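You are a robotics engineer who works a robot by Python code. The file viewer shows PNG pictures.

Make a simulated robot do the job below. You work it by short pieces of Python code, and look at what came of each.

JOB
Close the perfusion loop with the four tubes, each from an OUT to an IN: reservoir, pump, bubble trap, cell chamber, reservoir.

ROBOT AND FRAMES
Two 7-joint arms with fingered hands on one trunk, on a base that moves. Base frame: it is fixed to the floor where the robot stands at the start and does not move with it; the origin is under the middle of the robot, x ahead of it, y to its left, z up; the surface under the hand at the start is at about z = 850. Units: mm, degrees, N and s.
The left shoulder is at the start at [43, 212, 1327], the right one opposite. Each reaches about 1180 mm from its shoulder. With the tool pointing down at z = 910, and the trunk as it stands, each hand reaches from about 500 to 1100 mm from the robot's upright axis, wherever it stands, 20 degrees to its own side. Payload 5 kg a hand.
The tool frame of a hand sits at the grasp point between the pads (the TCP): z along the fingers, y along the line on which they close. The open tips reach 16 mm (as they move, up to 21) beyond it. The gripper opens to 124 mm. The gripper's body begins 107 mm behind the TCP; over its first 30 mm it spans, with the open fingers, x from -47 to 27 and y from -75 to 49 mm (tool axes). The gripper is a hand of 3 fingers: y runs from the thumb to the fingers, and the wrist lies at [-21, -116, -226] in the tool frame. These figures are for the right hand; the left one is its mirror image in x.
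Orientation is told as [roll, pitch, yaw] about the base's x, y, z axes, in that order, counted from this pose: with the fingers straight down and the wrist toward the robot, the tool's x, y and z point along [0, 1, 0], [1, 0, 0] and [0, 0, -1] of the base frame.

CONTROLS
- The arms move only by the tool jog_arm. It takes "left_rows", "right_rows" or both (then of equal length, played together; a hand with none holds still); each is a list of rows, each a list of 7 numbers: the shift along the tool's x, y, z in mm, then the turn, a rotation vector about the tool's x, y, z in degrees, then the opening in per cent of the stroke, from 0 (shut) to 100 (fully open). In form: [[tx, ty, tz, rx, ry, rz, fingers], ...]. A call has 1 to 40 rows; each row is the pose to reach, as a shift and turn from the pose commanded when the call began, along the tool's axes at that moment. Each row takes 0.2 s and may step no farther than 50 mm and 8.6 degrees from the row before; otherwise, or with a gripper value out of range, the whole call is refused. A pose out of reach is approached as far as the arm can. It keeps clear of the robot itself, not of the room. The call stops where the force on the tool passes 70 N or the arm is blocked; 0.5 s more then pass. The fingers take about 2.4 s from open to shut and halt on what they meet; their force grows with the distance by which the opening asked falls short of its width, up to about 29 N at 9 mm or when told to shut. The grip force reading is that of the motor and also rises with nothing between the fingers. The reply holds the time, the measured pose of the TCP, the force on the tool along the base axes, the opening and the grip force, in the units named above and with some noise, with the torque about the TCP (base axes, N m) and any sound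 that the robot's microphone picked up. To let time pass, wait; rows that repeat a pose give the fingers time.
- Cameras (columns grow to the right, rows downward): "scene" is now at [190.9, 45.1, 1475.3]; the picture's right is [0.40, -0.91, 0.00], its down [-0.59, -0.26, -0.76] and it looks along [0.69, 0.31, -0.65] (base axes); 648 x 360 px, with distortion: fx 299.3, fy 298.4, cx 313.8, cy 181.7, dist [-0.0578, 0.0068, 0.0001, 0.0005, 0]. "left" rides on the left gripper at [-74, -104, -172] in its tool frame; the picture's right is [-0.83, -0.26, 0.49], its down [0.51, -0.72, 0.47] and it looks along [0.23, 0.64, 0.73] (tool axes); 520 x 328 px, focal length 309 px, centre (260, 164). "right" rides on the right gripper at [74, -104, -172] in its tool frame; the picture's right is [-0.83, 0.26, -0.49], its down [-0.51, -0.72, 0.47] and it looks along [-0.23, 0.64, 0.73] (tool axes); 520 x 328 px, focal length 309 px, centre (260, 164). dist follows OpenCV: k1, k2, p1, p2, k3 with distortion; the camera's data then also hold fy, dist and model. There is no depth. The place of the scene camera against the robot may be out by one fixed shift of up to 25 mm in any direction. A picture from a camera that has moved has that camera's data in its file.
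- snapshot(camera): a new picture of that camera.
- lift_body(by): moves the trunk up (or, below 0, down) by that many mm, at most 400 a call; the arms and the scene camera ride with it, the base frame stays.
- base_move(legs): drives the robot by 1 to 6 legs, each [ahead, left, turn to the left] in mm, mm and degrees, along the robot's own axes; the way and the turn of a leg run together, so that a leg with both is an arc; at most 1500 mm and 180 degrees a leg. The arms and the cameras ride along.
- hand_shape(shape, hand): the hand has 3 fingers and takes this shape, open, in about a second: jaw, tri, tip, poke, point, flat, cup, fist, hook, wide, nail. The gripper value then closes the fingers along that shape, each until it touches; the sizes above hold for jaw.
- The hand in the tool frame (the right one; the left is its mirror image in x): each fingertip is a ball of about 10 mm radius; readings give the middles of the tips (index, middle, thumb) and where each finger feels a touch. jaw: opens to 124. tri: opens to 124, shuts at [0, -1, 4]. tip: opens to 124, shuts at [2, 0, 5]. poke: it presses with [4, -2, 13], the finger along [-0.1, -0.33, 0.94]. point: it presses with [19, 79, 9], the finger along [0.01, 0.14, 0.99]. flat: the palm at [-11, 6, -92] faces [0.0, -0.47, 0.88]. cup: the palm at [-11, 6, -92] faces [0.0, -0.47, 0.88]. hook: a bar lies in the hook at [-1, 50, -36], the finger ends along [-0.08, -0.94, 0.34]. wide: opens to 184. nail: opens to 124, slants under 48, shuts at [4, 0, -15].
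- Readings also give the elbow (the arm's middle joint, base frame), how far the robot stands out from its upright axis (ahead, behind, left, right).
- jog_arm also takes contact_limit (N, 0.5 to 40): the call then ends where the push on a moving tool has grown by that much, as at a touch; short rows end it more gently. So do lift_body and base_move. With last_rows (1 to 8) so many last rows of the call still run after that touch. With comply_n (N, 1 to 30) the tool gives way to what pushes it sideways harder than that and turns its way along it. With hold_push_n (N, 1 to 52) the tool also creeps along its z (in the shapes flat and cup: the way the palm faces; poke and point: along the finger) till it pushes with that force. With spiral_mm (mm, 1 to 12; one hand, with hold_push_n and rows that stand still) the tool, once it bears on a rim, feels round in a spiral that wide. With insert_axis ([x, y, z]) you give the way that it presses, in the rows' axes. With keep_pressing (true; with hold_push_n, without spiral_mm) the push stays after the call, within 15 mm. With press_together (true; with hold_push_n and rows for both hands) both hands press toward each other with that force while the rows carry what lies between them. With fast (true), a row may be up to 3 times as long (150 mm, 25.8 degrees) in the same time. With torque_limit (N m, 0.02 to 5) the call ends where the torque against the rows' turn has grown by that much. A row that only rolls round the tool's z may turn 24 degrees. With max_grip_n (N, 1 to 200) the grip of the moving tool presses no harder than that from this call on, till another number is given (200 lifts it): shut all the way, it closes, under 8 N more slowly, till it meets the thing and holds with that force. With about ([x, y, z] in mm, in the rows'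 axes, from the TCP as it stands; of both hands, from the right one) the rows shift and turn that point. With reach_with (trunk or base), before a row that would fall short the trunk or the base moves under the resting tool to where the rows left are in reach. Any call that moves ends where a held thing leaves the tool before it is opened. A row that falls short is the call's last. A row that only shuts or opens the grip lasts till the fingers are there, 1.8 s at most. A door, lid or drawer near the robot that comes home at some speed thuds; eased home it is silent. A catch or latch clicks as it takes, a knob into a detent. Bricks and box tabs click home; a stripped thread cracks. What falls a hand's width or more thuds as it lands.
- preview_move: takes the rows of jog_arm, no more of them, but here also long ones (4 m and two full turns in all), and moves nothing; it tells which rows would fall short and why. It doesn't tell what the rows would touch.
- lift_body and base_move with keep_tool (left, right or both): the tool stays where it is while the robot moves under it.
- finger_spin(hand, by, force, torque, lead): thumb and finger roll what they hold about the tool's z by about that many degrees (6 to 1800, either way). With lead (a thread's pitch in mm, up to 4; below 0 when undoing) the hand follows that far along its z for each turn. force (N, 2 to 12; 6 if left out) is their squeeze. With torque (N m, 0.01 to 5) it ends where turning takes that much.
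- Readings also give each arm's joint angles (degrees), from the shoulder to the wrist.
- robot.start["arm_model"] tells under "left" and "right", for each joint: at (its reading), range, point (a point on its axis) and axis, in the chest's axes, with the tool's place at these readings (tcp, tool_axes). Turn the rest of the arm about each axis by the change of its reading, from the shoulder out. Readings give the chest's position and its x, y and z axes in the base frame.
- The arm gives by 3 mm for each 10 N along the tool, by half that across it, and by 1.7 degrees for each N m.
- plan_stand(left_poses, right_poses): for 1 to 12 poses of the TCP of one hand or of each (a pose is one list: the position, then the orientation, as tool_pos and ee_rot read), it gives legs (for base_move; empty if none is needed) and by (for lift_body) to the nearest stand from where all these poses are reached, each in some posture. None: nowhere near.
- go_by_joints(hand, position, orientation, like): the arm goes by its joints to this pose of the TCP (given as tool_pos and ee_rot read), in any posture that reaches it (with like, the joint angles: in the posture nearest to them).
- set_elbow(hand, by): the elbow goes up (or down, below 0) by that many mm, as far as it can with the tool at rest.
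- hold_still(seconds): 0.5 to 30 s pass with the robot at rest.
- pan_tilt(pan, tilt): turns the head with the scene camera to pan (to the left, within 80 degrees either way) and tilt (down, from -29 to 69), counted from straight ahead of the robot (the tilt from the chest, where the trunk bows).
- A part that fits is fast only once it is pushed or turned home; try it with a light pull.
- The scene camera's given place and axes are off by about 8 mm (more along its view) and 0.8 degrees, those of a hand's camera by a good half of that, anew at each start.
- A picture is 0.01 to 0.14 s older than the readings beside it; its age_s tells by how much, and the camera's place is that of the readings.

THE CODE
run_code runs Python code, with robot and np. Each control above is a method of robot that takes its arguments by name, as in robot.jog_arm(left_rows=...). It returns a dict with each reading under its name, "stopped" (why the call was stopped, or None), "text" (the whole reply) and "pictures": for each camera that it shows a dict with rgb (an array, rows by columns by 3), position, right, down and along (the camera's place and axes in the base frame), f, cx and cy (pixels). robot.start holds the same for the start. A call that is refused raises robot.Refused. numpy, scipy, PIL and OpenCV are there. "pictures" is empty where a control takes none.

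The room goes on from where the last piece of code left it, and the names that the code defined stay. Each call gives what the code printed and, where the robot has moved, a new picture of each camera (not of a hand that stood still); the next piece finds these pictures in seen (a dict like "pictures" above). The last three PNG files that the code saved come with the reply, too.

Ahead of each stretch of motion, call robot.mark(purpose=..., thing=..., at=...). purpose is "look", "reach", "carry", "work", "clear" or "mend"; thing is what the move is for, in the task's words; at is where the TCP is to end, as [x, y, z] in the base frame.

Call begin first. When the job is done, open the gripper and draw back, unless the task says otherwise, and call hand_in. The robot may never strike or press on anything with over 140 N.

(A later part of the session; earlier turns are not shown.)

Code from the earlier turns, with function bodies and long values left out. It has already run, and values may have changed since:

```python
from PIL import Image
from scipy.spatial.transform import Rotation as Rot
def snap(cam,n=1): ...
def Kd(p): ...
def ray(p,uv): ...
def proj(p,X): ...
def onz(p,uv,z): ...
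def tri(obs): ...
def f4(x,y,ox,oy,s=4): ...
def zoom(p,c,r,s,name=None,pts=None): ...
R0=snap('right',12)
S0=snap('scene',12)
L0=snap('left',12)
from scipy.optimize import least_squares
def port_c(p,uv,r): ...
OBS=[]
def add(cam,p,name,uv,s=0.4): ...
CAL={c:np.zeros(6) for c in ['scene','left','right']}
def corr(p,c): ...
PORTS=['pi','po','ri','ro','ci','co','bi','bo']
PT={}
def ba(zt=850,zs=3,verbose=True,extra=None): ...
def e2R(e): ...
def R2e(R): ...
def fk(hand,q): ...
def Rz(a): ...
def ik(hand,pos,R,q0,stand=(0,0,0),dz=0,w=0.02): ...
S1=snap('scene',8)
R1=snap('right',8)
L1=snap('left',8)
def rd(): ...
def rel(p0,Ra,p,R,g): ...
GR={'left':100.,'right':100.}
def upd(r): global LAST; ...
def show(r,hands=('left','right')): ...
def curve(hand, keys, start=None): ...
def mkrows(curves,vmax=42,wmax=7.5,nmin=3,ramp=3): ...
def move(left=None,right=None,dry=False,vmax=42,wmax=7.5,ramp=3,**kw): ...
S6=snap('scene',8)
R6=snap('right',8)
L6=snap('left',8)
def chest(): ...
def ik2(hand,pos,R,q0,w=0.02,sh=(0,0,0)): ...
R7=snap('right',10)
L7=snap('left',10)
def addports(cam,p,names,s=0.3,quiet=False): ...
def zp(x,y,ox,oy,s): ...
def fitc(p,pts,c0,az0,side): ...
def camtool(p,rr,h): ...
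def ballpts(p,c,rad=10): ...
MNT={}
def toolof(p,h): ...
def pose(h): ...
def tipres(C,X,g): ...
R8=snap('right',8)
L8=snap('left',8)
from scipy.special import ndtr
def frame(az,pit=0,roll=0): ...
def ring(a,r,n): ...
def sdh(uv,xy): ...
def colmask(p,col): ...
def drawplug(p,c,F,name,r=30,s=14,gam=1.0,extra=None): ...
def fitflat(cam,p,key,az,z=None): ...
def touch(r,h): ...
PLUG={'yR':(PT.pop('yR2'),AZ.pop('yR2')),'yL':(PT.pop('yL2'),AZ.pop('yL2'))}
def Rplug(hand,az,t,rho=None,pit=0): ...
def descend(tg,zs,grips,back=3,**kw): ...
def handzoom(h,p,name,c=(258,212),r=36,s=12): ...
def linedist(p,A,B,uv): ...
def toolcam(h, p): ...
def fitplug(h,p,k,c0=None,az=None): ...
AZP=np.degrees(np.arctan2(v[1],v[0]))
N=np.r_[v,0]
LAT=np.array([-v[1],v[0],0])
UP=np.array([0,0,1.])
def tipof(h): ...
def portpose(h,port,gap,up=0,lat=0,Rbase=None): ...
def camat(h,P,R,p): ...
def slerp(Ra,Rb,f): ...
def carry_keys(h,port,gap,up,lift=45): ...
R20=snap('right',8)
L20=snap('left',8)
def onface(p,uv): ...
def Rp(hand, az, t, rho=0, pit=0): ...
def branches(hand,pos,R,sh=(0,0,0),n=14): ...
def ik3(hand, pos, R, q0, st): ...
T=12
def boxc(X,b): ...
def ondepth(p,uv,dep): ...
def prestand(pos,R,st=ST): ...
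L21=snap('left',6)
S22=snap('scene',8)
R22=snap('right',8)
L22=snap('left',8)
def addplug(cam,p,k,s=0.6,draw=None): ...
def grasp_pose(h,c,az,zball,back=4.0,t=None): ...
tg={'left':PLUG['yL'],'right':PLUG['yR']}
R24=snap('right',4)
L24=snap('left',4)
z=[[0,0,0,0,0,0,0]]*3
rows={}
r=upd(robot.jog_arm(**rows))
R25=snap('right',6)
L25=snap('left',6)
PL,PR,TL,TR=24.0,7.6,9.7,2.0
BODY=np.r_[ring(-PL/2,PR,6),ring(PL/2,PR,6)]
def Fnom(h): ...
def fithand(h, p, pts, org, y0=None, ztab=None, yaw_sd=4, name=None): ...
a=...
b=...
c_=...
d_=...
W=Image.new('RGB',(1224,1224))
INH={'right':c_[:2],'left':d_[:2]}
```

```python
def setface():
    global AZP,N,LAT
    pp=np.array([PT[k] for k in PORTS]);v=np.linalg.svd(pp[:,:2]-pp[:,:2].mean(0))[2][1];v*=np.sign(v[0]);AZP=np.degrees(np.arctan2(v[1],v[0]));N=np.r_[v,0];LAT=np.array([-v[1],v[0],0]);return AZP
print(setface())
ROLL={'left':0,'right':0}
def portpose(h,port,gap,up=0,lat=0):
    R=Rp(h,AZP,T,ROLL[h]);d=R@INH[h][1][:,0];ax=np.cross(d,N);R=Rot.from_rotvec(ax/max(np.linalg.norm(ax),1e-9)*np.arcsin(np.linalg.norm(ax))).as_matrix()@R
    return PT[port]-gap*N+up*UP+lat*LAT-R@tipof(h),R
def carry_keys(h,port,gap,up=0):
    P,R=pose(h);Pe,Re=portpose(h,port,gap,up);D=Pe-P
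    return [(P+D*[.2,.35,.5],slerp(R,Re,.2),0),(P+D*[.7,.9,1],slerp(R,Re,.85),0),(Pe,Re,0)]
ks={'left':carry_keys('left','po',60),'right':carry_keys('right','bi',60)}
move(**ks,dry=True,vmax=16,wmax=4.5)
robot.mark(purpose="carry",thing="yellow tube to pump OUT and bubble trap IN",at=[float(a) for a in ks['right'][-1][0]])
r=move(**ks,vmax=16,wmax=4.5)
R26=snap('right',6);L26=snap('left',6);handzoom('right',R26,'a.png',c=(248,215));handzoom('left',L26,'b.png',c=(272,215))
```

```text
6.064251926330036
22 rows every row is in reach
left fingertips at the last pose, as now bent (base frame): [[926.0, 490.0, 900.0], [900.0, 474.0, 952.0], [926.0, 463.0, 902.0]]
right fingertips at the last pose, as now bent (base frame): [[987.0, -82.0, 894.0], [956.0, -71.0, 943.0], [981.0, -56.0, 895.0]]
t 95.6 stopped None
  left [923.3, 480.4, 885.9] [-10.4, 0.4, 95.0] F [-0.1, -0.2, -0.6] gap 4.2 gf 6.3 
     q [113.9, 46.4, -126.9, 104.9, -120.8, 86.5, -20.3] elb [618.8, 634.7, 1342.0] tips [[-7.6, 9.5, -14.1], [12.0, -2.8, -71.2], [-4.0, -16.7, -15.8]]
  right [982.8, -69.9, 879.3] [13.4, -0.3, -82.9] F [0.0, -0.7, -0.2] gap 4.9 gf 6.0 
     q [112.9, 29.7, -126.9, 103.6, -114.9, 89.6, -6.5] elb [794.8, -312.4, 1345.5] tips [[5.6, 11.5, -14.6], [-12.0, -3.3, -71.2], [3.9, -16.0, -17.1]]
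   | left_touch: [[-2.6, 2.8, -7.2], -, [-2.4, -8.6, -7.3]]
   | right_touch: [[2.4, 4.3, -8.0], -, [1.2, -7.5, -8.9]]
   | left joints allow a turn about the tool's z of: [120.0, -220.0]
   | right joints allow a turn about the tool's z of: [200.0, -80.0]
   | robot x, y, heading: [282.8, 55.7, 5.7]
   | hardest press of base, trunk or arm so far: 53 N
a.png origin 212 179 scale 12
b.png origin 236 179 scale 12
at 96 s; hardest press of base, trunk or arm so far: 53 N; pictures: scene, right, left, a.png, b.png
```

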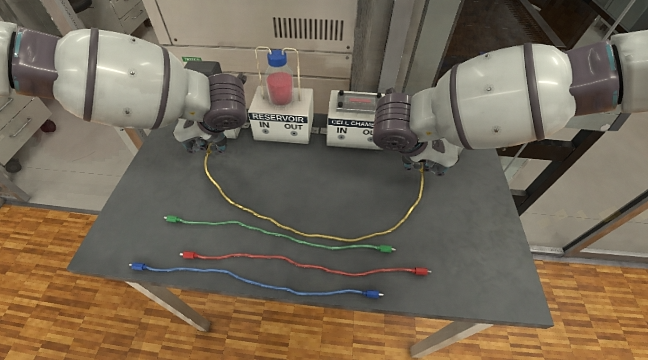

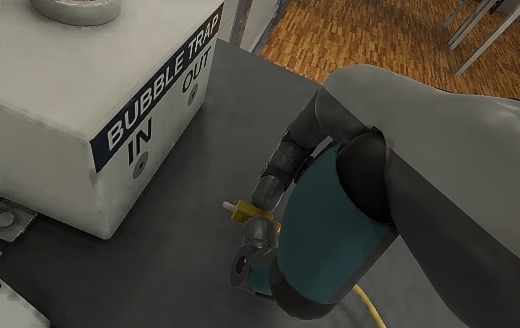

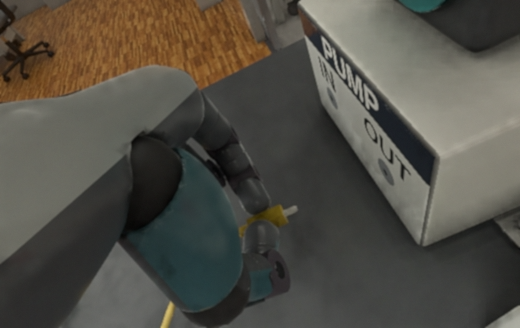

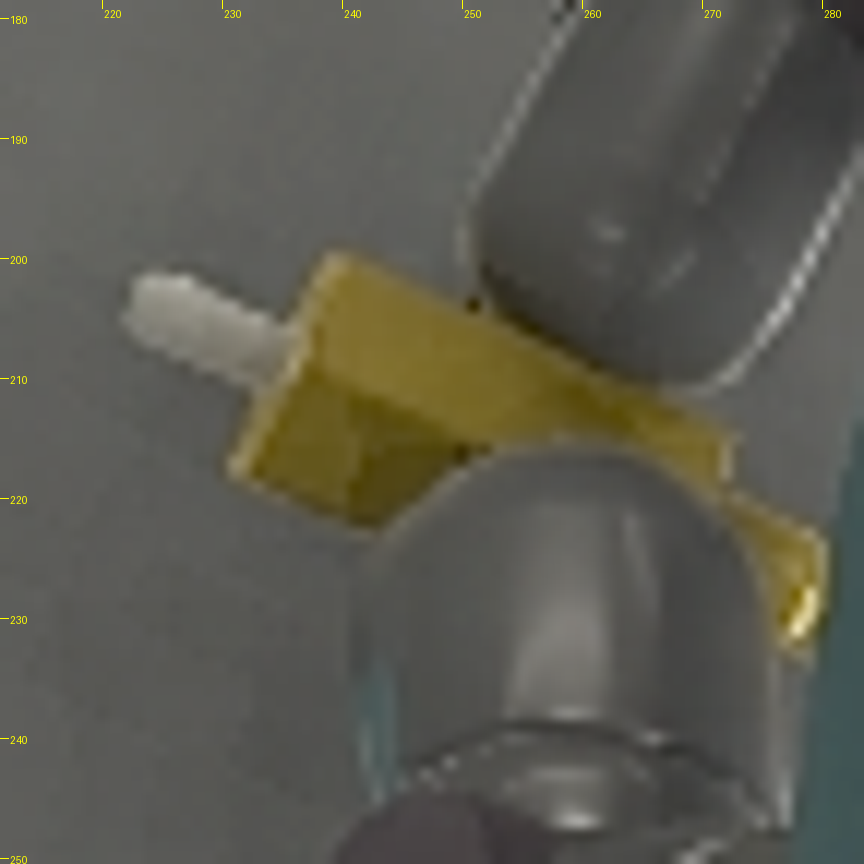

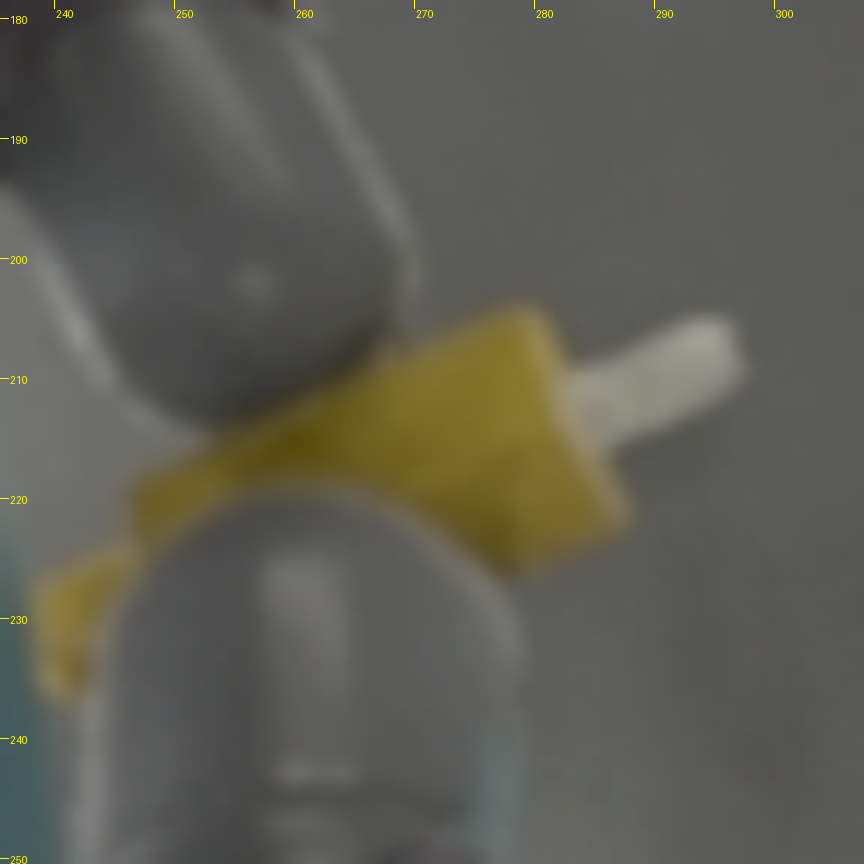

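```python
def discpts(p,k,rad=10): return proj(p,[PT[k]+rad*(np.cos(t)*LAT+np.sin(t)*UP) for t in np.linspace(0,2*np.pi,16,endpoint=False)])
def fitport(cam,p,k):
    # match the grey disc (radius 10) on the face plane; returns the pixel of its centre
    pc=corr(p,CAL[cam]);g=p['rgb'].astype(float).mean(2);U=discpts(pc,k);c=proj(pc,PT[k])[0];sh=np.zeros(2);sg=1.3 if cam=='left' else 0.7
    for it in range(3):
        lo=np.maximum(U.min(0)+sh-5,0).astype(int);hi=np.minimum(U.max(0)+sh+5,[g.shape[1]-1,g.shape[0]-1]).astype(int)
        ys,xs=np.mgrid[lo[1]:hi[1]+1,lo[0]:hi[0]+1];xy=np.c_[xs.ravel(),ys.ravel()].astype(float);val=g[ys,xs].ravel()
        sd=sdh(U+sh,xy);m=sd>-(3.0 if it==0 else 2.2);xy=xy[m];val=val[m];sd=sd[m];H=discpts(pc,k,2.4)
        def res(x):
            a=ndtr(sdh(c+(U-c)*x[2]+x[:2],xy)/sg);b=ndtr(sdh(H+x[:2],xy)/sg);return x[3]*(1-a)+x[4]*a-x[5]*b-val
        s=least_squares(res,[*sh,1,np.percentile(val,90),np.percentile(val,25),30],loss='soft_l1',f_scale=5);sh=s.x[:2]
    print(cam,k,'pred',c,'shift',np.round(sh,2),'size',round(s.x[2],2));return c+sh,U+sh
ims=[]
for cam,p,k in [('right',R26,'bi'),('right',R26,'bo'),('left',L26,'po'),('left',L26,'pi')]:
    uv,U=fitport(cam,p,k);add(cam,p,k,uv,0.3 if k in('bi','po') else 0.5);ims.append(zoom(p,uv,(22,22),13,None,pts=np.r_[U,[uv]]))
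W=Image.new('RGB',(1144,1144));[W.paste(o,(572*(i%2),572*(i//2))) for i,o in enumerate(ims)];W.save('a.png')
s=ba(extra=tipres,zt=850,zs=0.7);print(setface())
```

```text
right bi pred [135.9 162.4] shift [-11.7 -11.8] size 2.85
None origin 102 129 scale 13
right bo pred [189.2  92.7] shift [3.2 1.8] size 0.97
None origin 170 72 scale 13
left po pred [385. 169.] shift [0.3 3.1] size 0.98
None origin 363 150 scale 13
left pi pred [331.9  95.6] shift [-0.1  3.2] size 0.92
None origin 310 77 scale 13
cost 180.8640855632288 g [851.17 891.24  79.95]
scene [  0.59   0.12   0.28  -3.03   0.71 -11.74]
left [-0.12 -0.08 -0.19 -4.66  0.17 -0.13]
right [ 0.82  0.15 -0.08  7.88  8.09 -1.53]
bL [604.2 509.4 857.5]
bR [657.8  16.4 857.6]
bi [1075.2  -62.5  890.8]
bo [1079.  -142.4  891.5]
ci [1049.5  146.7  891.2]
co [1058.2   67.2  891.2]
gL [728.4 494.4 857.5]
gR [761.3  -1.8 858.8]
pi [1003.4  563.9  891.3]
po [1011.5  484.5  891.5]
rL [654.2 411.8 857.6]
rR [726.2 -79.5 857.5]
ri [1026.6  355.8  891.2]
ro [1035.3  276.2  891.2]
yL [852.3 546.9 857.6]
yL3 [853.9 553.6 857.5]
yR [ 874.9 -230.4  857.5]
yR3 [ 880.4 -213.9  859.4]
  big right bi [ 0.2 -0.8]
  big left bi [-0.8 -0.4]
  big right bo [-0.   0.8]
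  big right bi [ 1.3 -0.7]
  big right bo [0.1 1.2]
  big right yR3 [-3.6 -1.8]
  big right bi [1.6 2.4]
  big right bo [-5.7 -7.3]
6.302530952986007
at 96 s; hardest press of base, trunk or arm so far: 53 N; pictures: a.png
```

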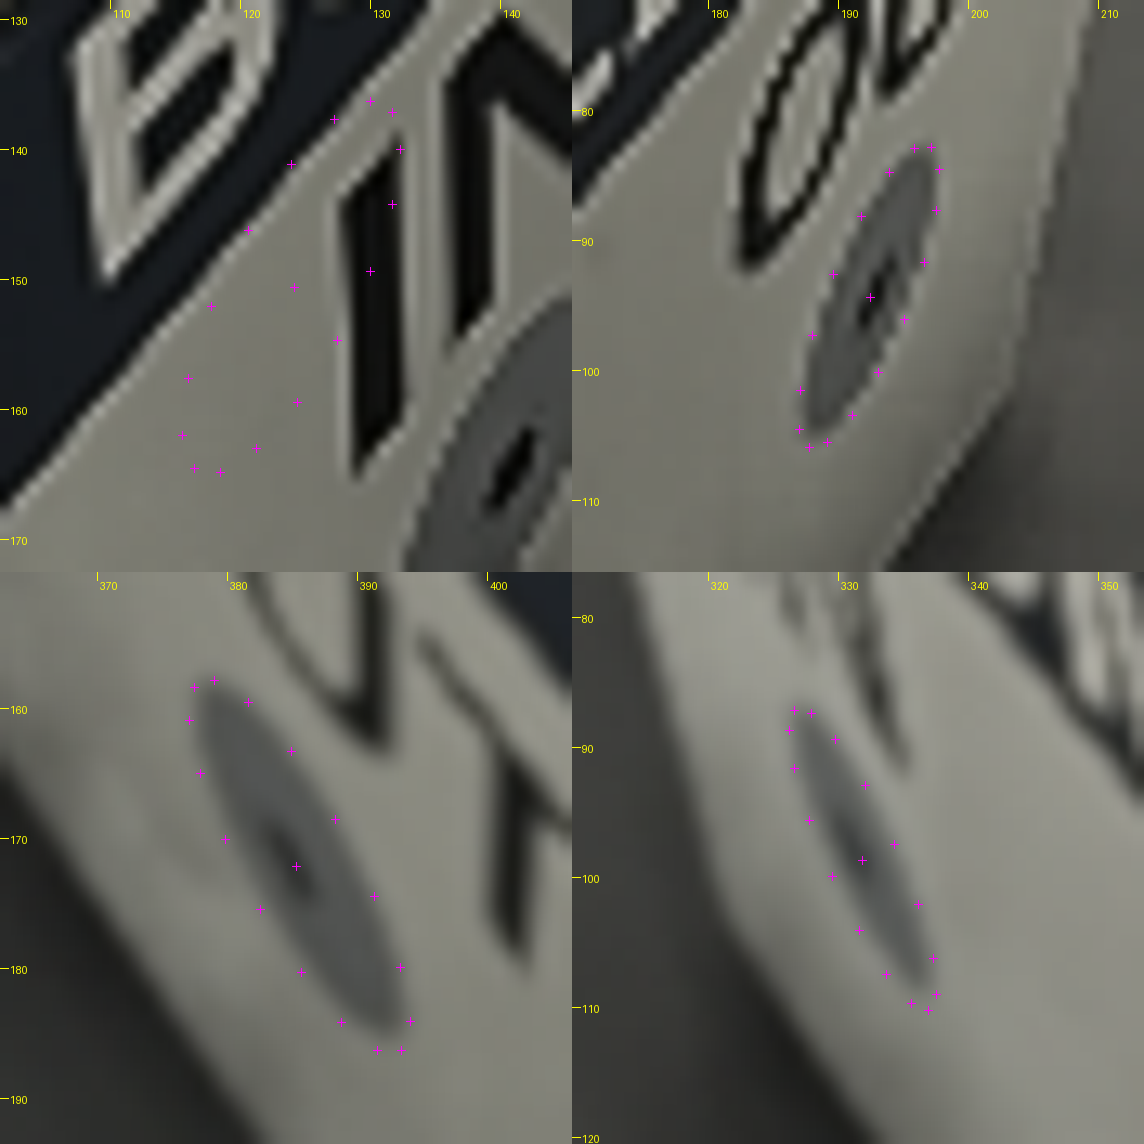

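```python
for i,o in enumerate(OBS):
    if o[1] is R26 and o[2]=='bi': OBS[i]=(o[0],o[1],o[2],np.array([140.8,164.6]),0.3)
GRP={}
for g_,ps in enumerate([[S0,R0,L0],[S1,R1,L1]]):
    for p in ps: GRP[id(p)]=g_
for p in [S6,R6,L6,R7,L7,R8,L8,R20,L20,L21]: GRP[id(p)]=2
known={id(p) for p in [S22,R22,L22,R26,L26]}
for o in OBS:
    if id(o[1]) not in GRP and id(o[1]) not in known: GRP[id(o[1])]=0
def shiftp(p,g):
    q=dict(p);Q=Rz(g[2]);c0=np.array([900,200,0.]);q['position']=Q@(p['position']-c0)+c0+[g[0],g[1],0]
    for k in ('right','down','along'): q[k]=Q@p[k]
    return q
GOFF=np.zeros((3,3));JIT={}
def ba(zt=850,zs=0.7,verbose=True,jit=0.6):
    global GOFF
    names=sorted({o[2] for o in OBS});cams=['scene','left','right'];pics={}
    for o in OBS: pics.setdefault(id(o[1]),(o[0],o[1],[]))[2].append(o)
    ids=list(pics);n1=18+3*len(names)
    x0=np.concatenate([CAL[c] for c in cams]+[PT[n] for n in names]+[[zt,890,80],GOFF.ravel()]+[JIT.get(i,np.zeros(3)) for i in ids])
    def un(x): return {c:x[6*i:6*i+6] for i,c in enumerate(cams)},{n:x[18+3*i:21+3*i] for i,n in enumerate(names)},x[n1:n1+3],x[n1+3:n1+12].reshape(3,3),x[n1+12:].reshape(-1,3)
    def errs(x):
        C,X,g,G,J=un(x);E=[]
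        for j,i in enumerate(ids):
            cam,p,ob=pics[i];q=corr(p,C[cam]);q['position']=q['position']+J[j]
            if i in GRP: q=shiftp(q,G[GRP[i]])
            E+=list(zip(ob,proj(q,np.array([X[o[2]] for o in ob]))-np.array([o[3] for o in ob])))
        return E
    def res(x):
        C,X,g,G,J=un(x);r=[]
        for o,e in errs(x): r+=list(e/o[4])
        r+=list(C['scene']/[.6,.6,.6,12,12,14])+list(C['left']/[.4,.4,.4,4,4,5])+list(C['right']/[.4,.4,.4,4,4,5])+list((G/[1.5,1.5,.1]).ravel())+list(J.ravel()/jit)
        r.append((g[0]-zt)/zs)
        for n in names:
            if n in PORTS: r.append((X[n][2]-g[1])/0.2)
            elif n[1:2] in ('L','R'): r.append((X[n][2]-g[0]-6.5)/0.4)
        for b in 'prcb': r.append((np.linalg.norm(X[b+'i']-X[b+'o'])-g[2])/0.2)
        return np.array(r+tipres(C,X,g))
    s=least_squares(res,x0,loss='soft_l1',f_scale=2,x_scale='jac',max_nfev=40);C,X,g,G,J=un(s.x);CAL.update(C);PT.update(X);GOFF=G;JIT.update(dict(zip(ids,J)))
    if verbose:
        with np.printoptions(precision=2): print('cost',s.cost,'g',g,'\nG',G.ravel(),'\nJmax',np.abs(J).max(1));[print(c,C[c]) for c in cams]
        print({n:X[n].round(1).tolist() for n in names})
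        for o,e in errs(s.x):
            if np.abs(e).max()>2.5*o[4]: print('  big',o[0],o[2],e)
    setface();return s
s=ba();print(AZP)
for cam,p,k in [('right',R26,'bi'),('left',L26,'po')]: print(proj(corr(p,CAL[cam]),PT[k]),[o[3] for o in OBS if o[1] is p and o[2]==k],JIT[id(p)])
```

```text
cost 22.31624258781146 g [849.8  890.07  79.82] 
G [ 1.03  0.87  0.01  0.6  -0.56 -0.01 -0.28 -0.58 -0.02] 
Jmax [0.3  0.46 0.28 0.77 1.09 0.36 0.55 0.68 0.09 0.24 0.31 0.16 0.26 0.27 0.23 0.16 0.05 0.63 0.33 0.36]
scene [  0.37   0.16   0.47  -4.83  -0.59 -10.55]
left [-0.17 -0.03  0.09 -4.56  0.48  0.69]
right [ 0.01  0.16 -0.13  5.04  2.4  -3.37]
{'bL': [604.2, 510.2, 856.3], 'bR': [656.1, 18.2, 856.3], 'bi': [1068.1, -61.7, 890.1], 'bo': [1076.5, -141.1, 890.0], 'ci': [1046.3, 146.9, 890.1], 'co': [1054.7, 67.5, 890.1], 'gL': [728.3, 494.3, 856.3], 'gR': [759.9, 0.5, 856.4], 'pi': [1003.2, 564.0, 890.0], 'po': [1011.4, 484.6, 890.1], 'rL': [653.9, 413.5, 856.3], 'rR': [723.3, -76.5, 856.3], 'ri': [1024.8, 355.4, 890.1], 'ro': [1032.8, 275.9, 890.1], 'yL': [852.3, 548.1, 856.3], 'yL3': [854.1, 552.7, 856.3], 'yR': [873.5, -227.5, 856.2], 'yR3': [881.2, -214.8, 856.3]}
5.928779537912471
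[[140.2 164.2]] [array([140.8, 164.6])] [0.3 0.1 0.3]
[[385.2 171.7]] [array([385.3, 172.1])] [0.  0.2 0.4]
at 96 s; hardest press of base, trunk or arm so far: 53 N; pictures: none, as the robot has not moved
```

```python
a=fithand('right',R24,dict(ff=(365,246),fn=(335,366),fm=(265,461),rf=(780,397),tip=(155,293),en=(545,452),em=(415,530)),(212,179,12),ztab=856.5)
b=fithand('left',L24,dict(ff=(505,295),fn=(520,432),fm=(598,538),rf=(74,445),tip=(716,358),en=(345,497),em=(475,588)),(236,179,12),ztab=856.5)
c_=fithand('right',R26,dict(ff=(335,249),fn=(308,362),fm=(229,471),rf=(738,433),tip=(132,297),en=(480,440),em=(372,534)),(212,179,12),y0=a[0][1])
d_=fithand('left',L26,dict(ff=(529,300),fm=(635,527),rf=(124,490),tip=(738,343),em=(515,582)),(236,179,12),y0=b[0][1])
W=Image.new('RGB',(1224,612));[W.paste(o[2],(612*i,0)) for i,o in enumerate((c_,d_))];W.save('a.png')
INH={'right':c_[:2],'left':d_[:2]}
def tipstate(h,port):
    P,R=pose(h);e=P+R@tipof(h)-PT[port];d=R@INH[h][1][:,0]
    print(h,port,'tip depth,lat,up',np.array([e@N,e@LAT,e[2]]),'axis yaw,pitch',np.degrees([d@LAT,d[2]]));return np.array([e@N,e@LAT,e[2]])
tipstate('left','po');tipstate('right','bi')
```

```text
right centre [  8.2  -1.6 -11.8] yaw,pitch,roll [  2.5 -11.7  -4.2] sd [0.1 0.3 0.2 0.8 0.3 2.6] rms 1.08 tip [29.5 -2.6 -7.4]
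left centre [ -7.4  -2.  -10.4] yaw,pitch,roll [ -4.5 -11.9   2. ] sd [0.1 0.3 0.2 0.8 0.3 2.5] rms 1.16 tip [-28.6  -3.7  -5.9]
right centre [ 8.2 -1.5 -7. ] yaw,pitch,roll [ -1.8 -11.7   4.8] sd [0.3 0.5 0.8 1.4 2.2 2.5] rms 0.93 tip [29.4 -0.8 -2.6]
left centre [-7.7 -1.9 -6.1] yaw,pitch,roll [  5.1 -16.2  -1.8] sd [0.3 0.5 1.  1.9 2.9 5.2] rms 0.45 tip [-28.5  -0.1  -0.1]
left po tip depth,lat,up [-59.7   3.   -0.2] axis yaw,pitch [ 4.  -5.8]
right bi tip depth,lat,up [-57.9   0.3  -4. ] axis yaw,pitch [-0.7  1.7]
at 96 s; hardest press of base, trunk or arm so far: 53 N; pictures: a.png
```

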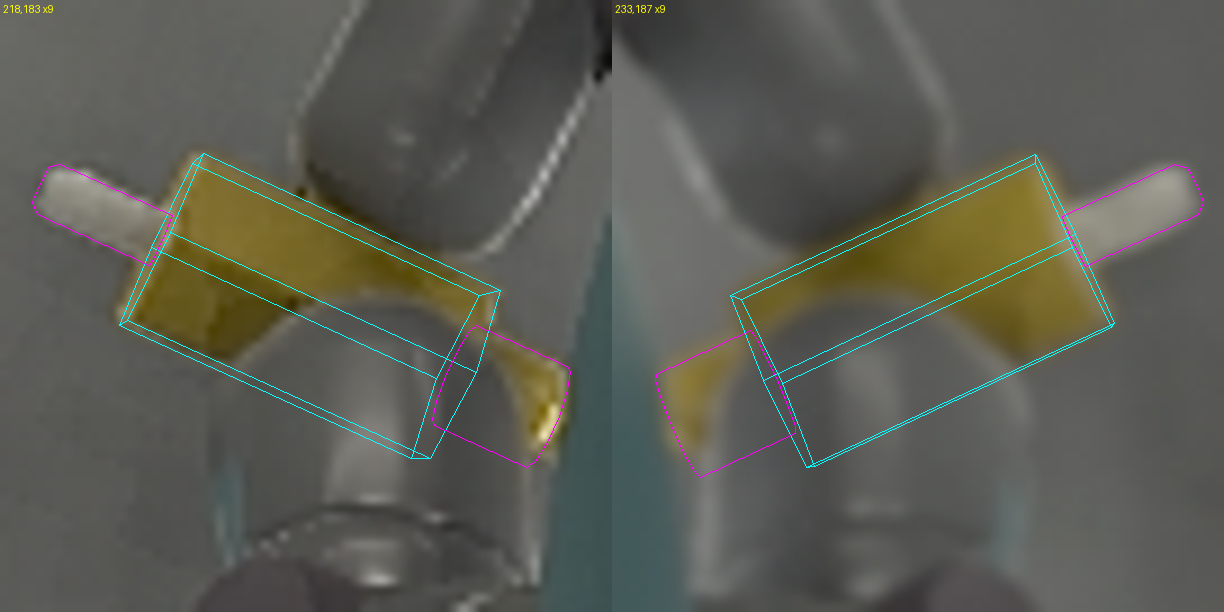

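```python
d_=fithand('left',L26,dict(ff=(529,300),fn=(553,422),fm=(635,527),rf=(124,490),tip=(738,343),em=(515,582)),(236,179,12),y0=b[0][1],yaw_sd=2)
INH['left']=d_[:2]
S26=snap('scene',12);pc=corr(S26,CAL['scene']);ims=[]
for h in ('left','right'):
    P,R=pose(h);c,F=INH[h];c=P+R@c;F=R@F
    ims.append(drawplug(pc,c,F,None,r=20,s=16,gam=0.7,extra=np.array([c-F[:,0]*d for d in (25,35,45)])))
W=Image.new('RGB',(1280,640));[W.paste(o,(640*i,0)) for i,o in enumerate(ims)];W.save('a.png')
```

```text
left centre [-7.9 -1.8 -5.9] yaw,pitch,roll [ 0.1 -7.6 -3. ] sd [0.3 0.5 0.9 1.2 2.  2.9] rms 0.93 tip [-29.5  -1.8  -3. ]
at 96 s; hardest press of base, trunk or arm so far: 53 N; pictures: a.png
```

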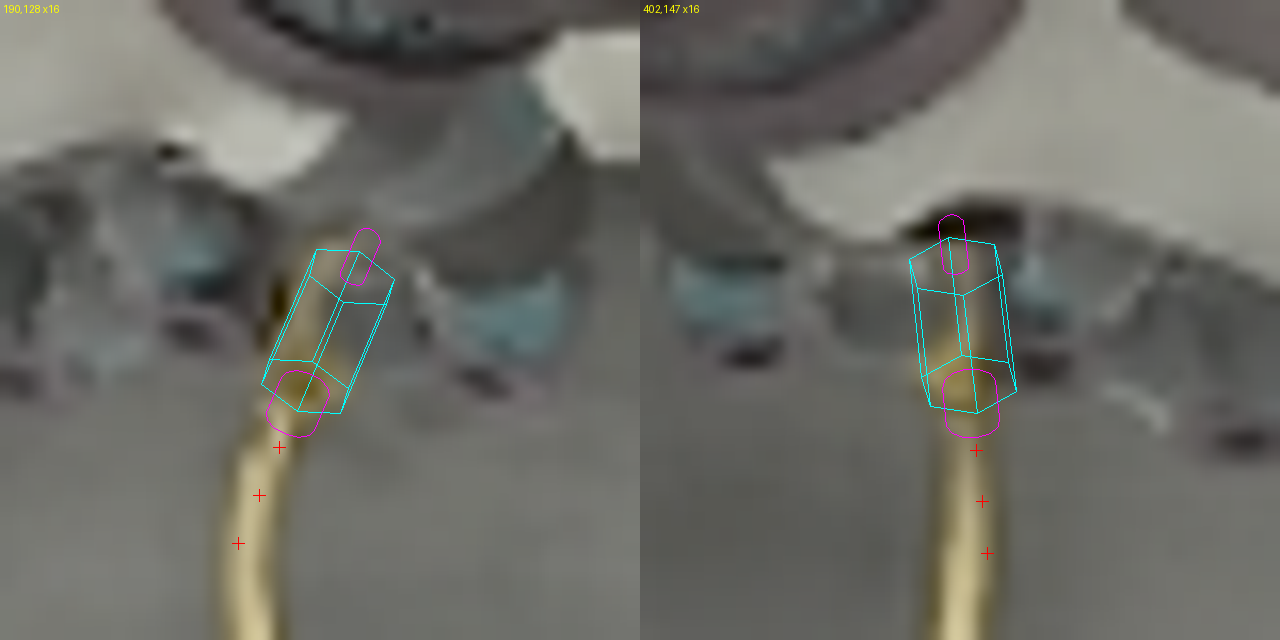

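```python
d_=fithand('left',L26,dict(ff=(529,300),fn=(551,424),fm=(635,527),rf=(124,490),tip=(738,343),em=(515,582)),(236,179,12),y0=b[0][1],yaw_sd=5)
INH['left']=d_[:2]
ks={h:[(*portpose(h,p,5),0)] for h,p in (('left','po'),('right','bi'))}
robot.mark(purpose="carry",thing="yellow tube to pump OUT and bubble trap IN",at=[float(a) for a in ks['right'][-1][0]])
r=move(**ks,vmax=12,wmax=3)
tipstate('left','po');tipstate('right','bi')
```

```text
left centre [-8.  -1.8 -5.9] yaw,pitch,roll [-0.4 -6.9 -2.7] sd [0.4 0.5 0.9 1.4 2.2 2.9] rms 0.99 tip [-29.5  -2.   -3.3]
t 97.9 stopped None
  left [977.6, 482.7, 882.3] [-6.9, -0.1, 96.0] F [0.1, -0.6, 0.0] gap 4.2 gf 6.0 
     q [112.1, 41.2, -124.6, 93.5, -115.4, 86.0, -28.0] elb [652.7, 603.0, 1333.0] tips [[-7.6, 9.5, -14.1], [12.0, -2.8, -71.2], [-4.0, -16.7, -15.8]]
  right [1036.7, -66.3, 882.8] [11.7, -0.4, -82.6] F [0.8, 0.1, -0.7] gap 4.9 gf 6.2 
     q [112.4, 27.4, -125.4, 94.7, -112.6, 88.0, -14.5] elb [802.1, -299.2, 1340.9] tips [[5.6, 11.5, -14.6], [-12.0, -3.3, -71.2], [3.9, -16.0, -17.1]]
   | left_touch: [[-1.1, 3.3, -7.9], -, [-2.5, -8.6, -8.2]]
   | right_touch: [[1.7, 4.0, -7.1], -, [1.4, -8.1, -9.2]]
   | left joints allow a turn about the tool's z of: [110.0, -220.0]
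   | right joints allow a turn about the tool's z of: [210.0, -90.0]
   | robot x, y, heading: [282.8, 55.7, 5.7]
   | hardest press of base, trunk or arm so far: 53 N
left po tip depth,lat,up [-5.  -0.8 -1.5] axis yaw,pitch [-0.3 -0.1]
right bi tip depth,lat,up [-5.9 -0.4  1.1] axis yaw,pitch [-0.3  0. ]
at 98 s; hardest press of base, trunk or arm so far: 53 N; pictures: scene, right, left
```

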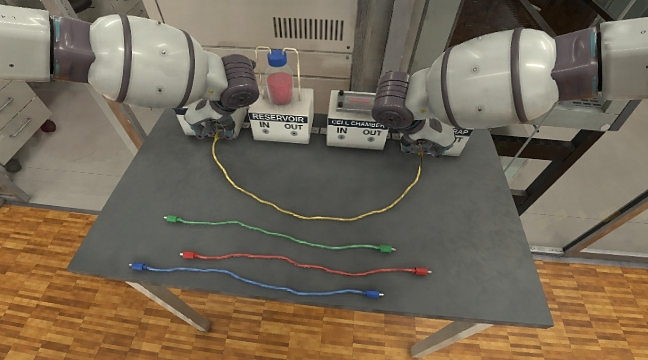

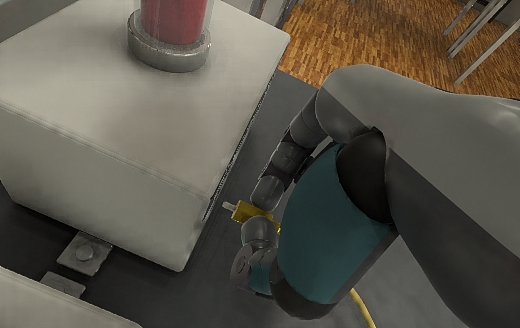

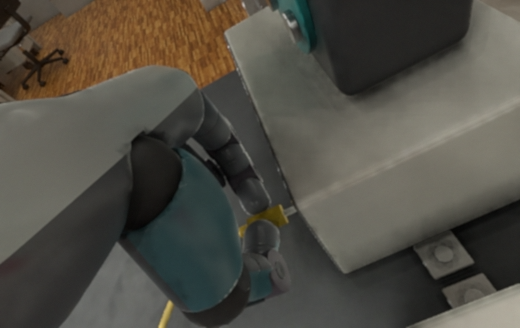

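```python
OFF={'left':np.zeros(2),'right':np.zeros(2)}
def feed(h,port,depths,g=0,**kw):
    P,R=pose(h);rows=[rel(P,R,*portpose(h,port,-d,OFF[h][1],OFF[h][0]),g) for d in depths]
    r=upd(robot.jog_arm(**{h+'_rows':rows},**kw));show(r,[h]);F=np.array(r[h+'_wrist_force']);print('F along,lat,up',np.array([F@N,F@LAT,F[2]]));tipstate(h,port);return r
robot.mark(purpose="work",thing="yellow tube into bubble trap IN",at=[float(a) for a in portpose('right','bi',-9.7)[0]])
r=feed('right','bi',[-4,-3,-2,-1,0,1,2,3,4,5,6,7,8,9,10],contact_limit=3)
R27=snap('right',6);handzoom('right',R27,'a.png',c=(240,210))
```

```text
t 100.3 stopped stopped in row 10 (right hand): the force on the tool changed by as much as was asked; the commanded pose now lies on the row's line, as far along as the tool got
  right [1042.3, -66.8, 882.9] [11.7, 0.0, -82.1] F [-1.2, -1.2, -1.0] gap 3.7 gf 11.5 
     q [112.2, 27.4, -125.2, 93.6, -112.7, 87.2, -15.7] elb [799.3, -297.9, 1340.2] tips [[6.8, 11.3, -15.0], [-12.0, -3.3, -71.2], [3.9, -15.9, -16.1]]
   | left_touch: [[-1.9, 3.2, -7.6], -, [-2.2, -8.8, -7.6]]
   | right_touch: [[9.9, 4.8, -6.7], -, [7.8, -8.0, -8.2]]
   | right joints allow a turn about the tool's z of: [210.0, -140.0]
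   | robot x, y, heading: [282.8, 55.7, 5.7]
   | hardest press of base, trunk or arm so far: 53 N
   | stopped in row 10 (right hand): the force on the tool changed by as much as was asked; the commanded pose now lies on the row's line, as far along as the tool got
F along,lat,up [-1.3 -1.1 -1. ]
right bi tip depth,lat,up [ 3.  -0.3  0.4] axis yaw,pitch [ 0.1 -0.1]
a.png origin 204 174 scale 12
at 100 s; hardest press of base, trunk or arm so far: 53 N; pictures: scene, right, a.png
```

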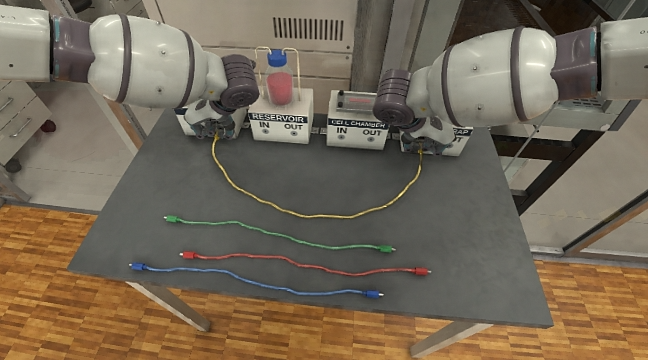

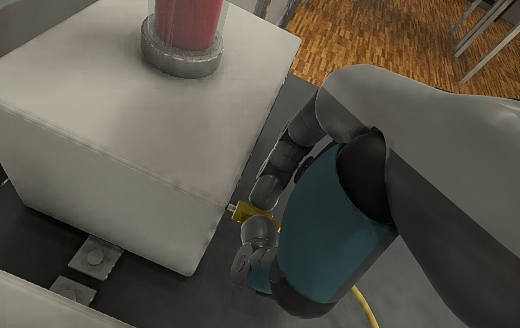

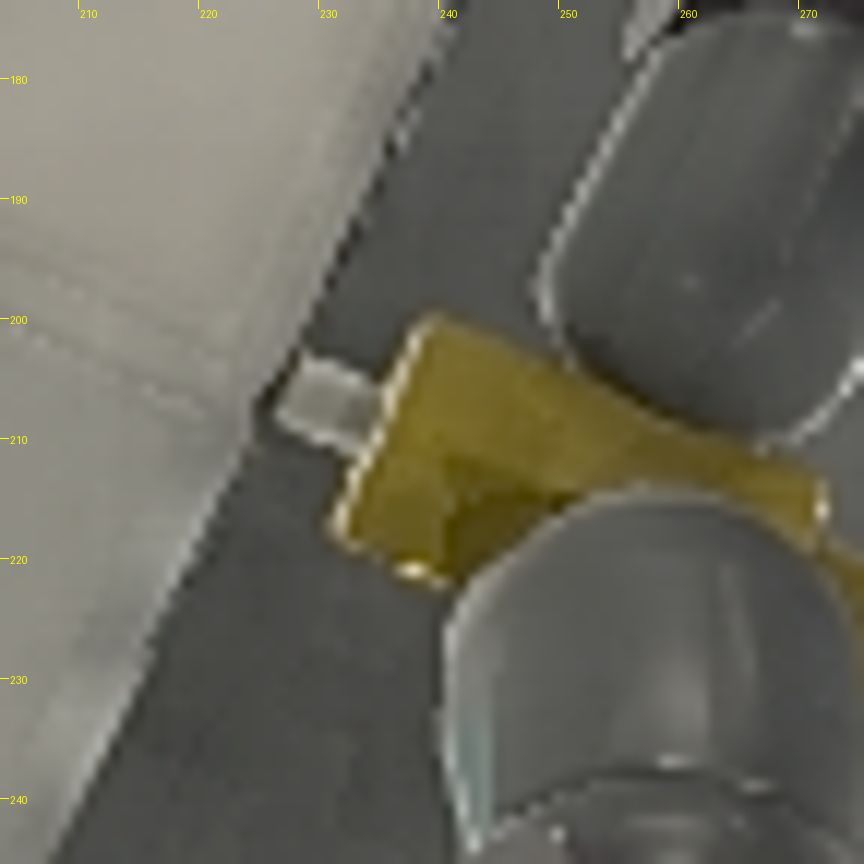

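```python
OFF['right']=np.array([-0.8,-0.7])
r=feed('right','bi',[3.3,4,5,6,7,8,9,10,11,12,13],contact_limit=8)
R28=snap('right',6);handzoom('right',R28,'a.png',c=(240,210))
```

```text
t 102.7 stopped stopped in row 9 (right hand): the force on the tool changed by as much as was asked; the commanded pose now lies on the row's line, as far along as the tool got
  right [1047.6, -65.8, 882.6] [12.0, 0.1, -82.1] F [-3.1, -1.8, 0.5] gap 4.4 gf 13.6 
     q [112.0, 27.2, -125.1, 92.9, -112.8, 87.0, -16.1] elb [802.1, -295.4, 1338.7] tips [[5.6, 10.9, -14.1], [-12.0, -3.3, -71.2], [2.8, -14.8, -15.4]]
   | left_touch: [[-2.3, 3.0, -7.5], -, [-2.0, -8.8, -8.1]]
   | right_touch: [[3.7, 4.6, -8.3], -, [-0.4, -8.3, -9.1]]
   | right joints allow a turn about the tool's z of: [210.0, -140.0]
   | robot x, y, heading: [282.9, 55.7, 5.7]
   | hardest press of base, trunk or arm so far: 53 N
   | stopped in row 9 (right hand): the force on the tool changed by as much as was asked; the commanded pose now lies on the row's line, as far along as the tool got
F along,lat,up [-3.3 -1.5  0.5]
right bi tip depth,lat,up [ 6.8 -0.6 -1.2] axis yaw,pitch [0.1 0.1]
a.png origin 204 174 scale 12
at 103 s; hardest press of base, trunk or arm so far: 53 N; pictures: scene, right, a.png
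```

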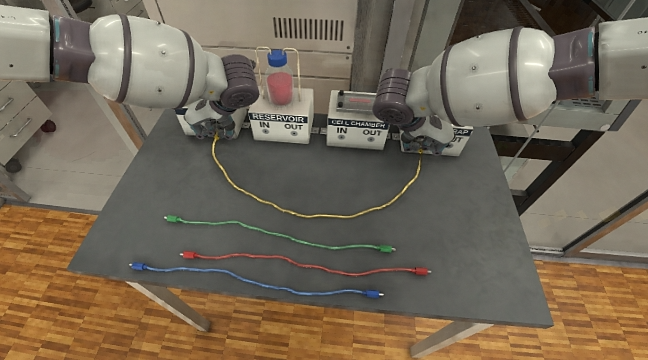

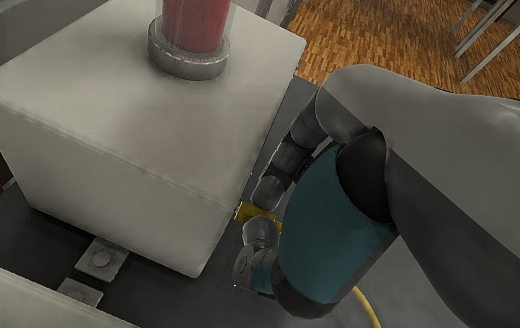

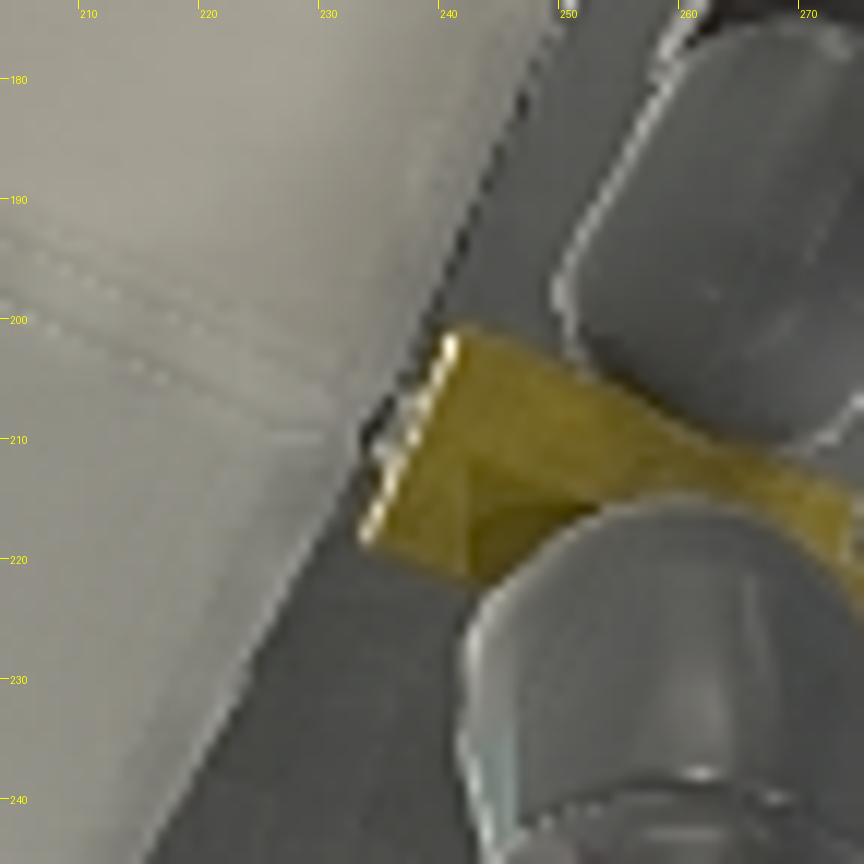

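```python
OFF['right']=np.array([-1.0,-0.9])
r=feed('right','bi',[7.5,8.3,9.1,9.9,10.7,11.5,12.3,13.1,13.9,14.5],contact_limit=12)
R29=snap('right',6);handzoom('right',R29,'a.png',c=(240,210))
```

```text
t 105.0 stopped None
  right [1052.9, -65.9, 882.2] [11.4, -0.4, -82.2] F [-8.2, -2.7, -1.1] gap 4.4 gf 14.2 
     q [111.9, 26.6, -125.0, 91.6, -112.4, 87.3, -17.1] elb [804.2, -290.6, 1338.6] tips [[5.6, 10.9, -14.1], [-12.0, -3.3, -71.2], [2.2, -15.1, -17.4]]
   | left_touch: [[-1.8, 2.1, -8.1], -, [-2.8, -8.9, -7.8]]
   | right_touch: [[4.0, 3.3, -8.0], -, [1.8, -7.8, -9.2]]
   | right joints allow a turn about the tool's z of: [210.0, -140.0]
   | robot x, y, heading: [282.8, 55.7, 5.7]
   | heard: snap
   | hardest press of base, trunk or arm so far: 53 N
F along,lat,up [-8.4 -1.8 -1.1]
right bi tip depth,lat,up [11.2  0.6 -0.9] axis yaw,pitch [ 0.1 -0.4]
a.png origin 204 174 scale 12
at 105 s; hardest press of base, trunk or arm so far: 53 N; pictures: scene, right, a.png
```

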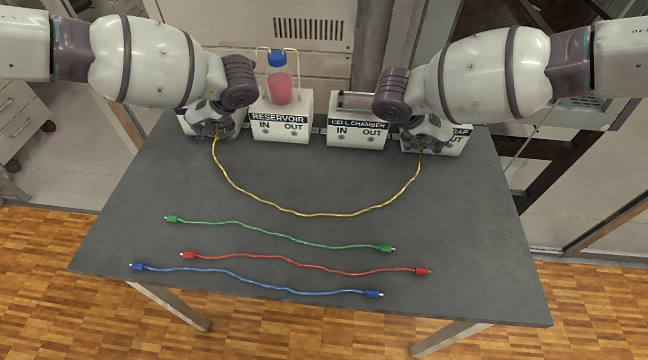

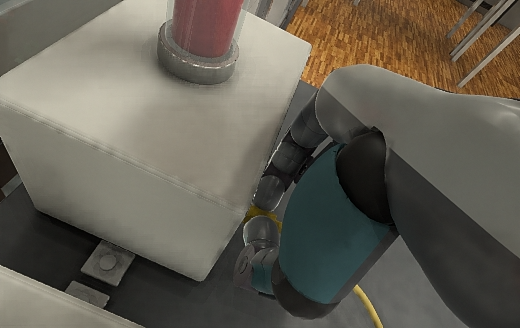

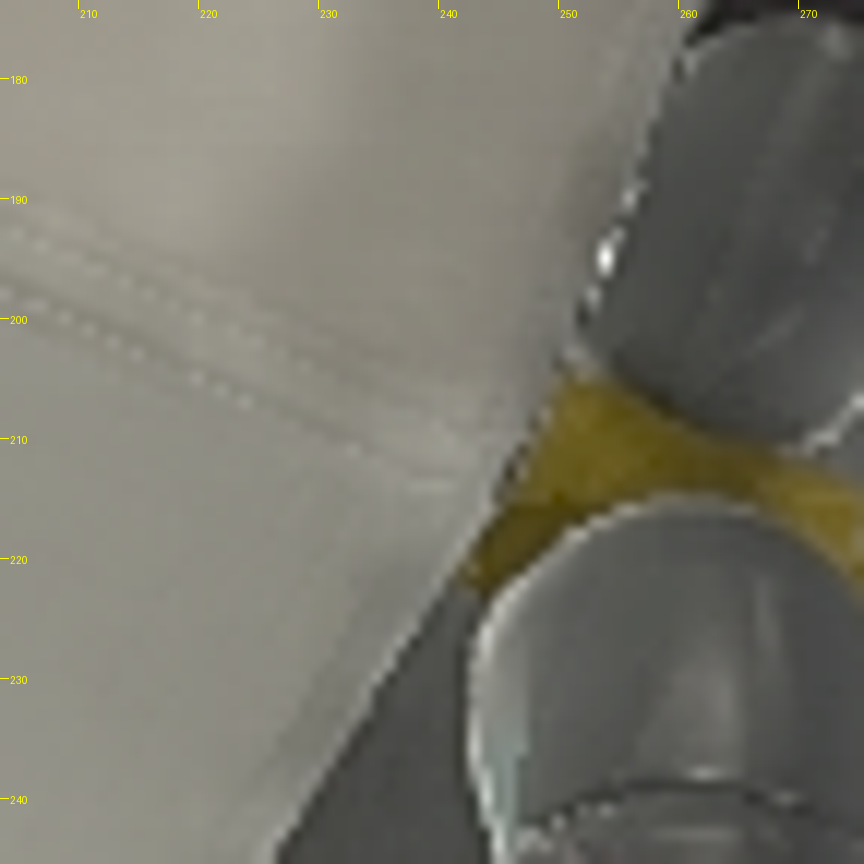

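```python
def slide(h,ds,g=0,**kw):
    P,R=pose(h);rows=[rel(P,R,P+N*d,R,g) for d in ds]
    r=upd(robot.jog_arm(**{h+'_rows':rows},**kw));F=np.array(r.get(h+'_mean force',r[h+'_wrist_force']))
    print('t',r['clock'],r['stopped'],'F along,lat,up',np.array([F@N,F@LAT,F[2]]),'gap',r[h+'_finger_gap'],'gf',r[h+'_gripper_force'],[l for l in r['text'].split('\n') if 'heard' in l]);return r
robot.mark(purpose="work",thing="light pull on the plug in bubble trap IN",at=[1047,-66,882])
r=slide('right',[-2,-4,-5.5,-6.5,-7,-7,-7]);tipstate('right','bi')
R30=snap('right',6);handzoom('right',R30,'a.png',c=(240,210))
```

```text
t 106.9 None F along,lat,up [3.  0.8 0.3] gap 4.0 gf 13.9 []
right bi tip depth,lat,up [ 8.8 -1.5 -1.4] axis yaw,pitch [ 0.2 -0.3]
a.png origin 204 174 scale 12
at 107 s; hardest press of base, trunk or arm so far: 53 N; pictures: scene, a.png
```

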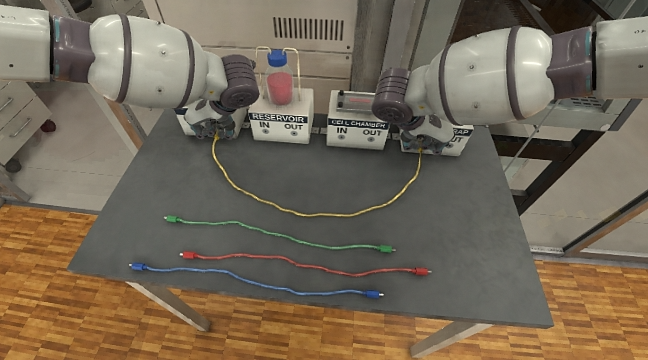

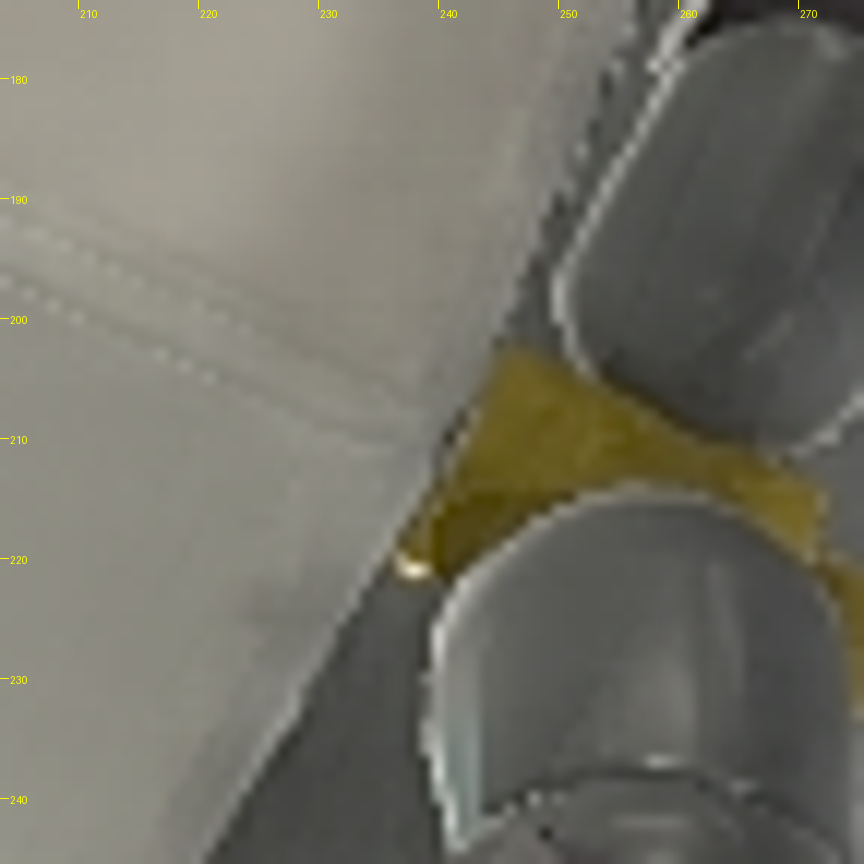

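```python
robot.mark(purpose="clear",thing="plug in bubble trap IN",at=[1049,-66,882])
P,R=pose('right');r=upd(robot.jog_arm(right_rows=[rel(P,R,P+N*d,R,g) for d,g in ((1,6),(1.5,14),(1.5,21))]));GR['right']=21
INH['left']=(np.array([-7.7,-1.9,-6.0]),Fnom('left')@frame(1.3,-9.6,-3));print(tipof('left'))
def housing(h,port):
    P,R=portpose(h,port,-12);c=P+R@(MNT[h][0]-14*MNT[h][1][:,2]);return {b:boxc(c,b) for b in 'prcb' if abs(boxc(c,b)[1])<160}
for ROLL['left'] in (0,-8): print(housing('left','po'))
OFF['left']=np.array([0.6,-0.6])
robot.mark(purpose="work",thing="yellow tube into pump OUT",at=[float(a) for a in portpose('left','po',-9.7)[0]])
r=move(left=[(*portpose('left','po',3.5,OFF['left'][1],OFF['left'][0]),0)],wmax=4,ramp=2);tipstate('left','po')
r=feed('left','po',[-2.5,-1.5,-.5,.5,1.5,2.5,3.5,4.5,5.5,6.5,7.5],contact_limit=3.5)
L27=snap('left',6);handzoom('left',L27,'a.png',c=(280,212))
```

```text
[-29.1  -1.4  -2.4]
{'p': array([  26.9, -151.7, 1075.5]), 'r': array([  27.1,   58. , 1075.5])}
{'p': array([  26.9, -124.8, 1089.3]), 'r': array([  27.1,   84.9, 1089.3])}
t 110.1 stopped None
  left [979.4, 482.8, 882.5] [-9.7, 8.0, 94.8] F [-0.7, -0.3, -0.3] gap 4.6 gf 6.3 
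     q [111.9, 45.9, -122.4, 95.7, -115.6, 79.0, -29.1] elb [622.0, 627.7, 1334.0] tips [[-6.3, 11.3, -13.9], [12.0, -2.8, -71.2], [-4.4, -15.3, -17.5]]
   | left_touch: [[-2.4, 2.9, -8.1], -, [0.2, -9.0, -8.1]]
   | left joints allow a turn about the tool's z of: [130.0, -240.0]
   | robot x, y, heading: [282.8, 55.7, 5.7]
   | hardest press of base, trunk or arm so far: 53 N
left po tip depth,lat,up [-4.5 -0.7 -1. ] axis yaw,pitch [ 0.1 -0.2]
t 112.8 stopped stopped in row 11 (left hand): the force on the tool changed by as much as was asked; the commanded pose now lies on the row's line, as far along as the tool got
  left [987.2, 485.8, 882.5] [-9.7, 8.0, 94.8] F [-2.0, -0.3, -0.3] gap 4.3 gf 13.0 
     q [111.6, 45.4, -122.0, 94.3, -115.3, 78.8, -30.0] elb [626.3, 626.4, 1335.7] tips [[-5.7, 9.5, -14.4], [12.0, -2.8, -71.2], [-2.6, -16.0, -17.3]]
   | left_touch: [[-7.4, 4.2, -6.7], -, [-6.8, -9.1, -8.5]]
   | left joints allow a turn about the tool's z of: [140.0, -240.0]
   | robot x, y, heading: [282.9, 55.7, 5.7]
   | hardest press of base, trunk or arm so far: 53 N
   | stopped in row 11 (left hand): the force on the tool changed by as much as was asked; the commanded pose now lies on the row's line, as far along as the tool got
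F along,lat,up [-2.  -0.1 -0.3]
left po tip depth,lat,up [3.8 1.4 0.5] axis yaw,pitch [ 0.2 -0.2]
a.png origin 244 176 scale 12
at 113 s; hardest press of base, trunk or arm so far: 53 N; pictures: scene, right, left, a.png
```

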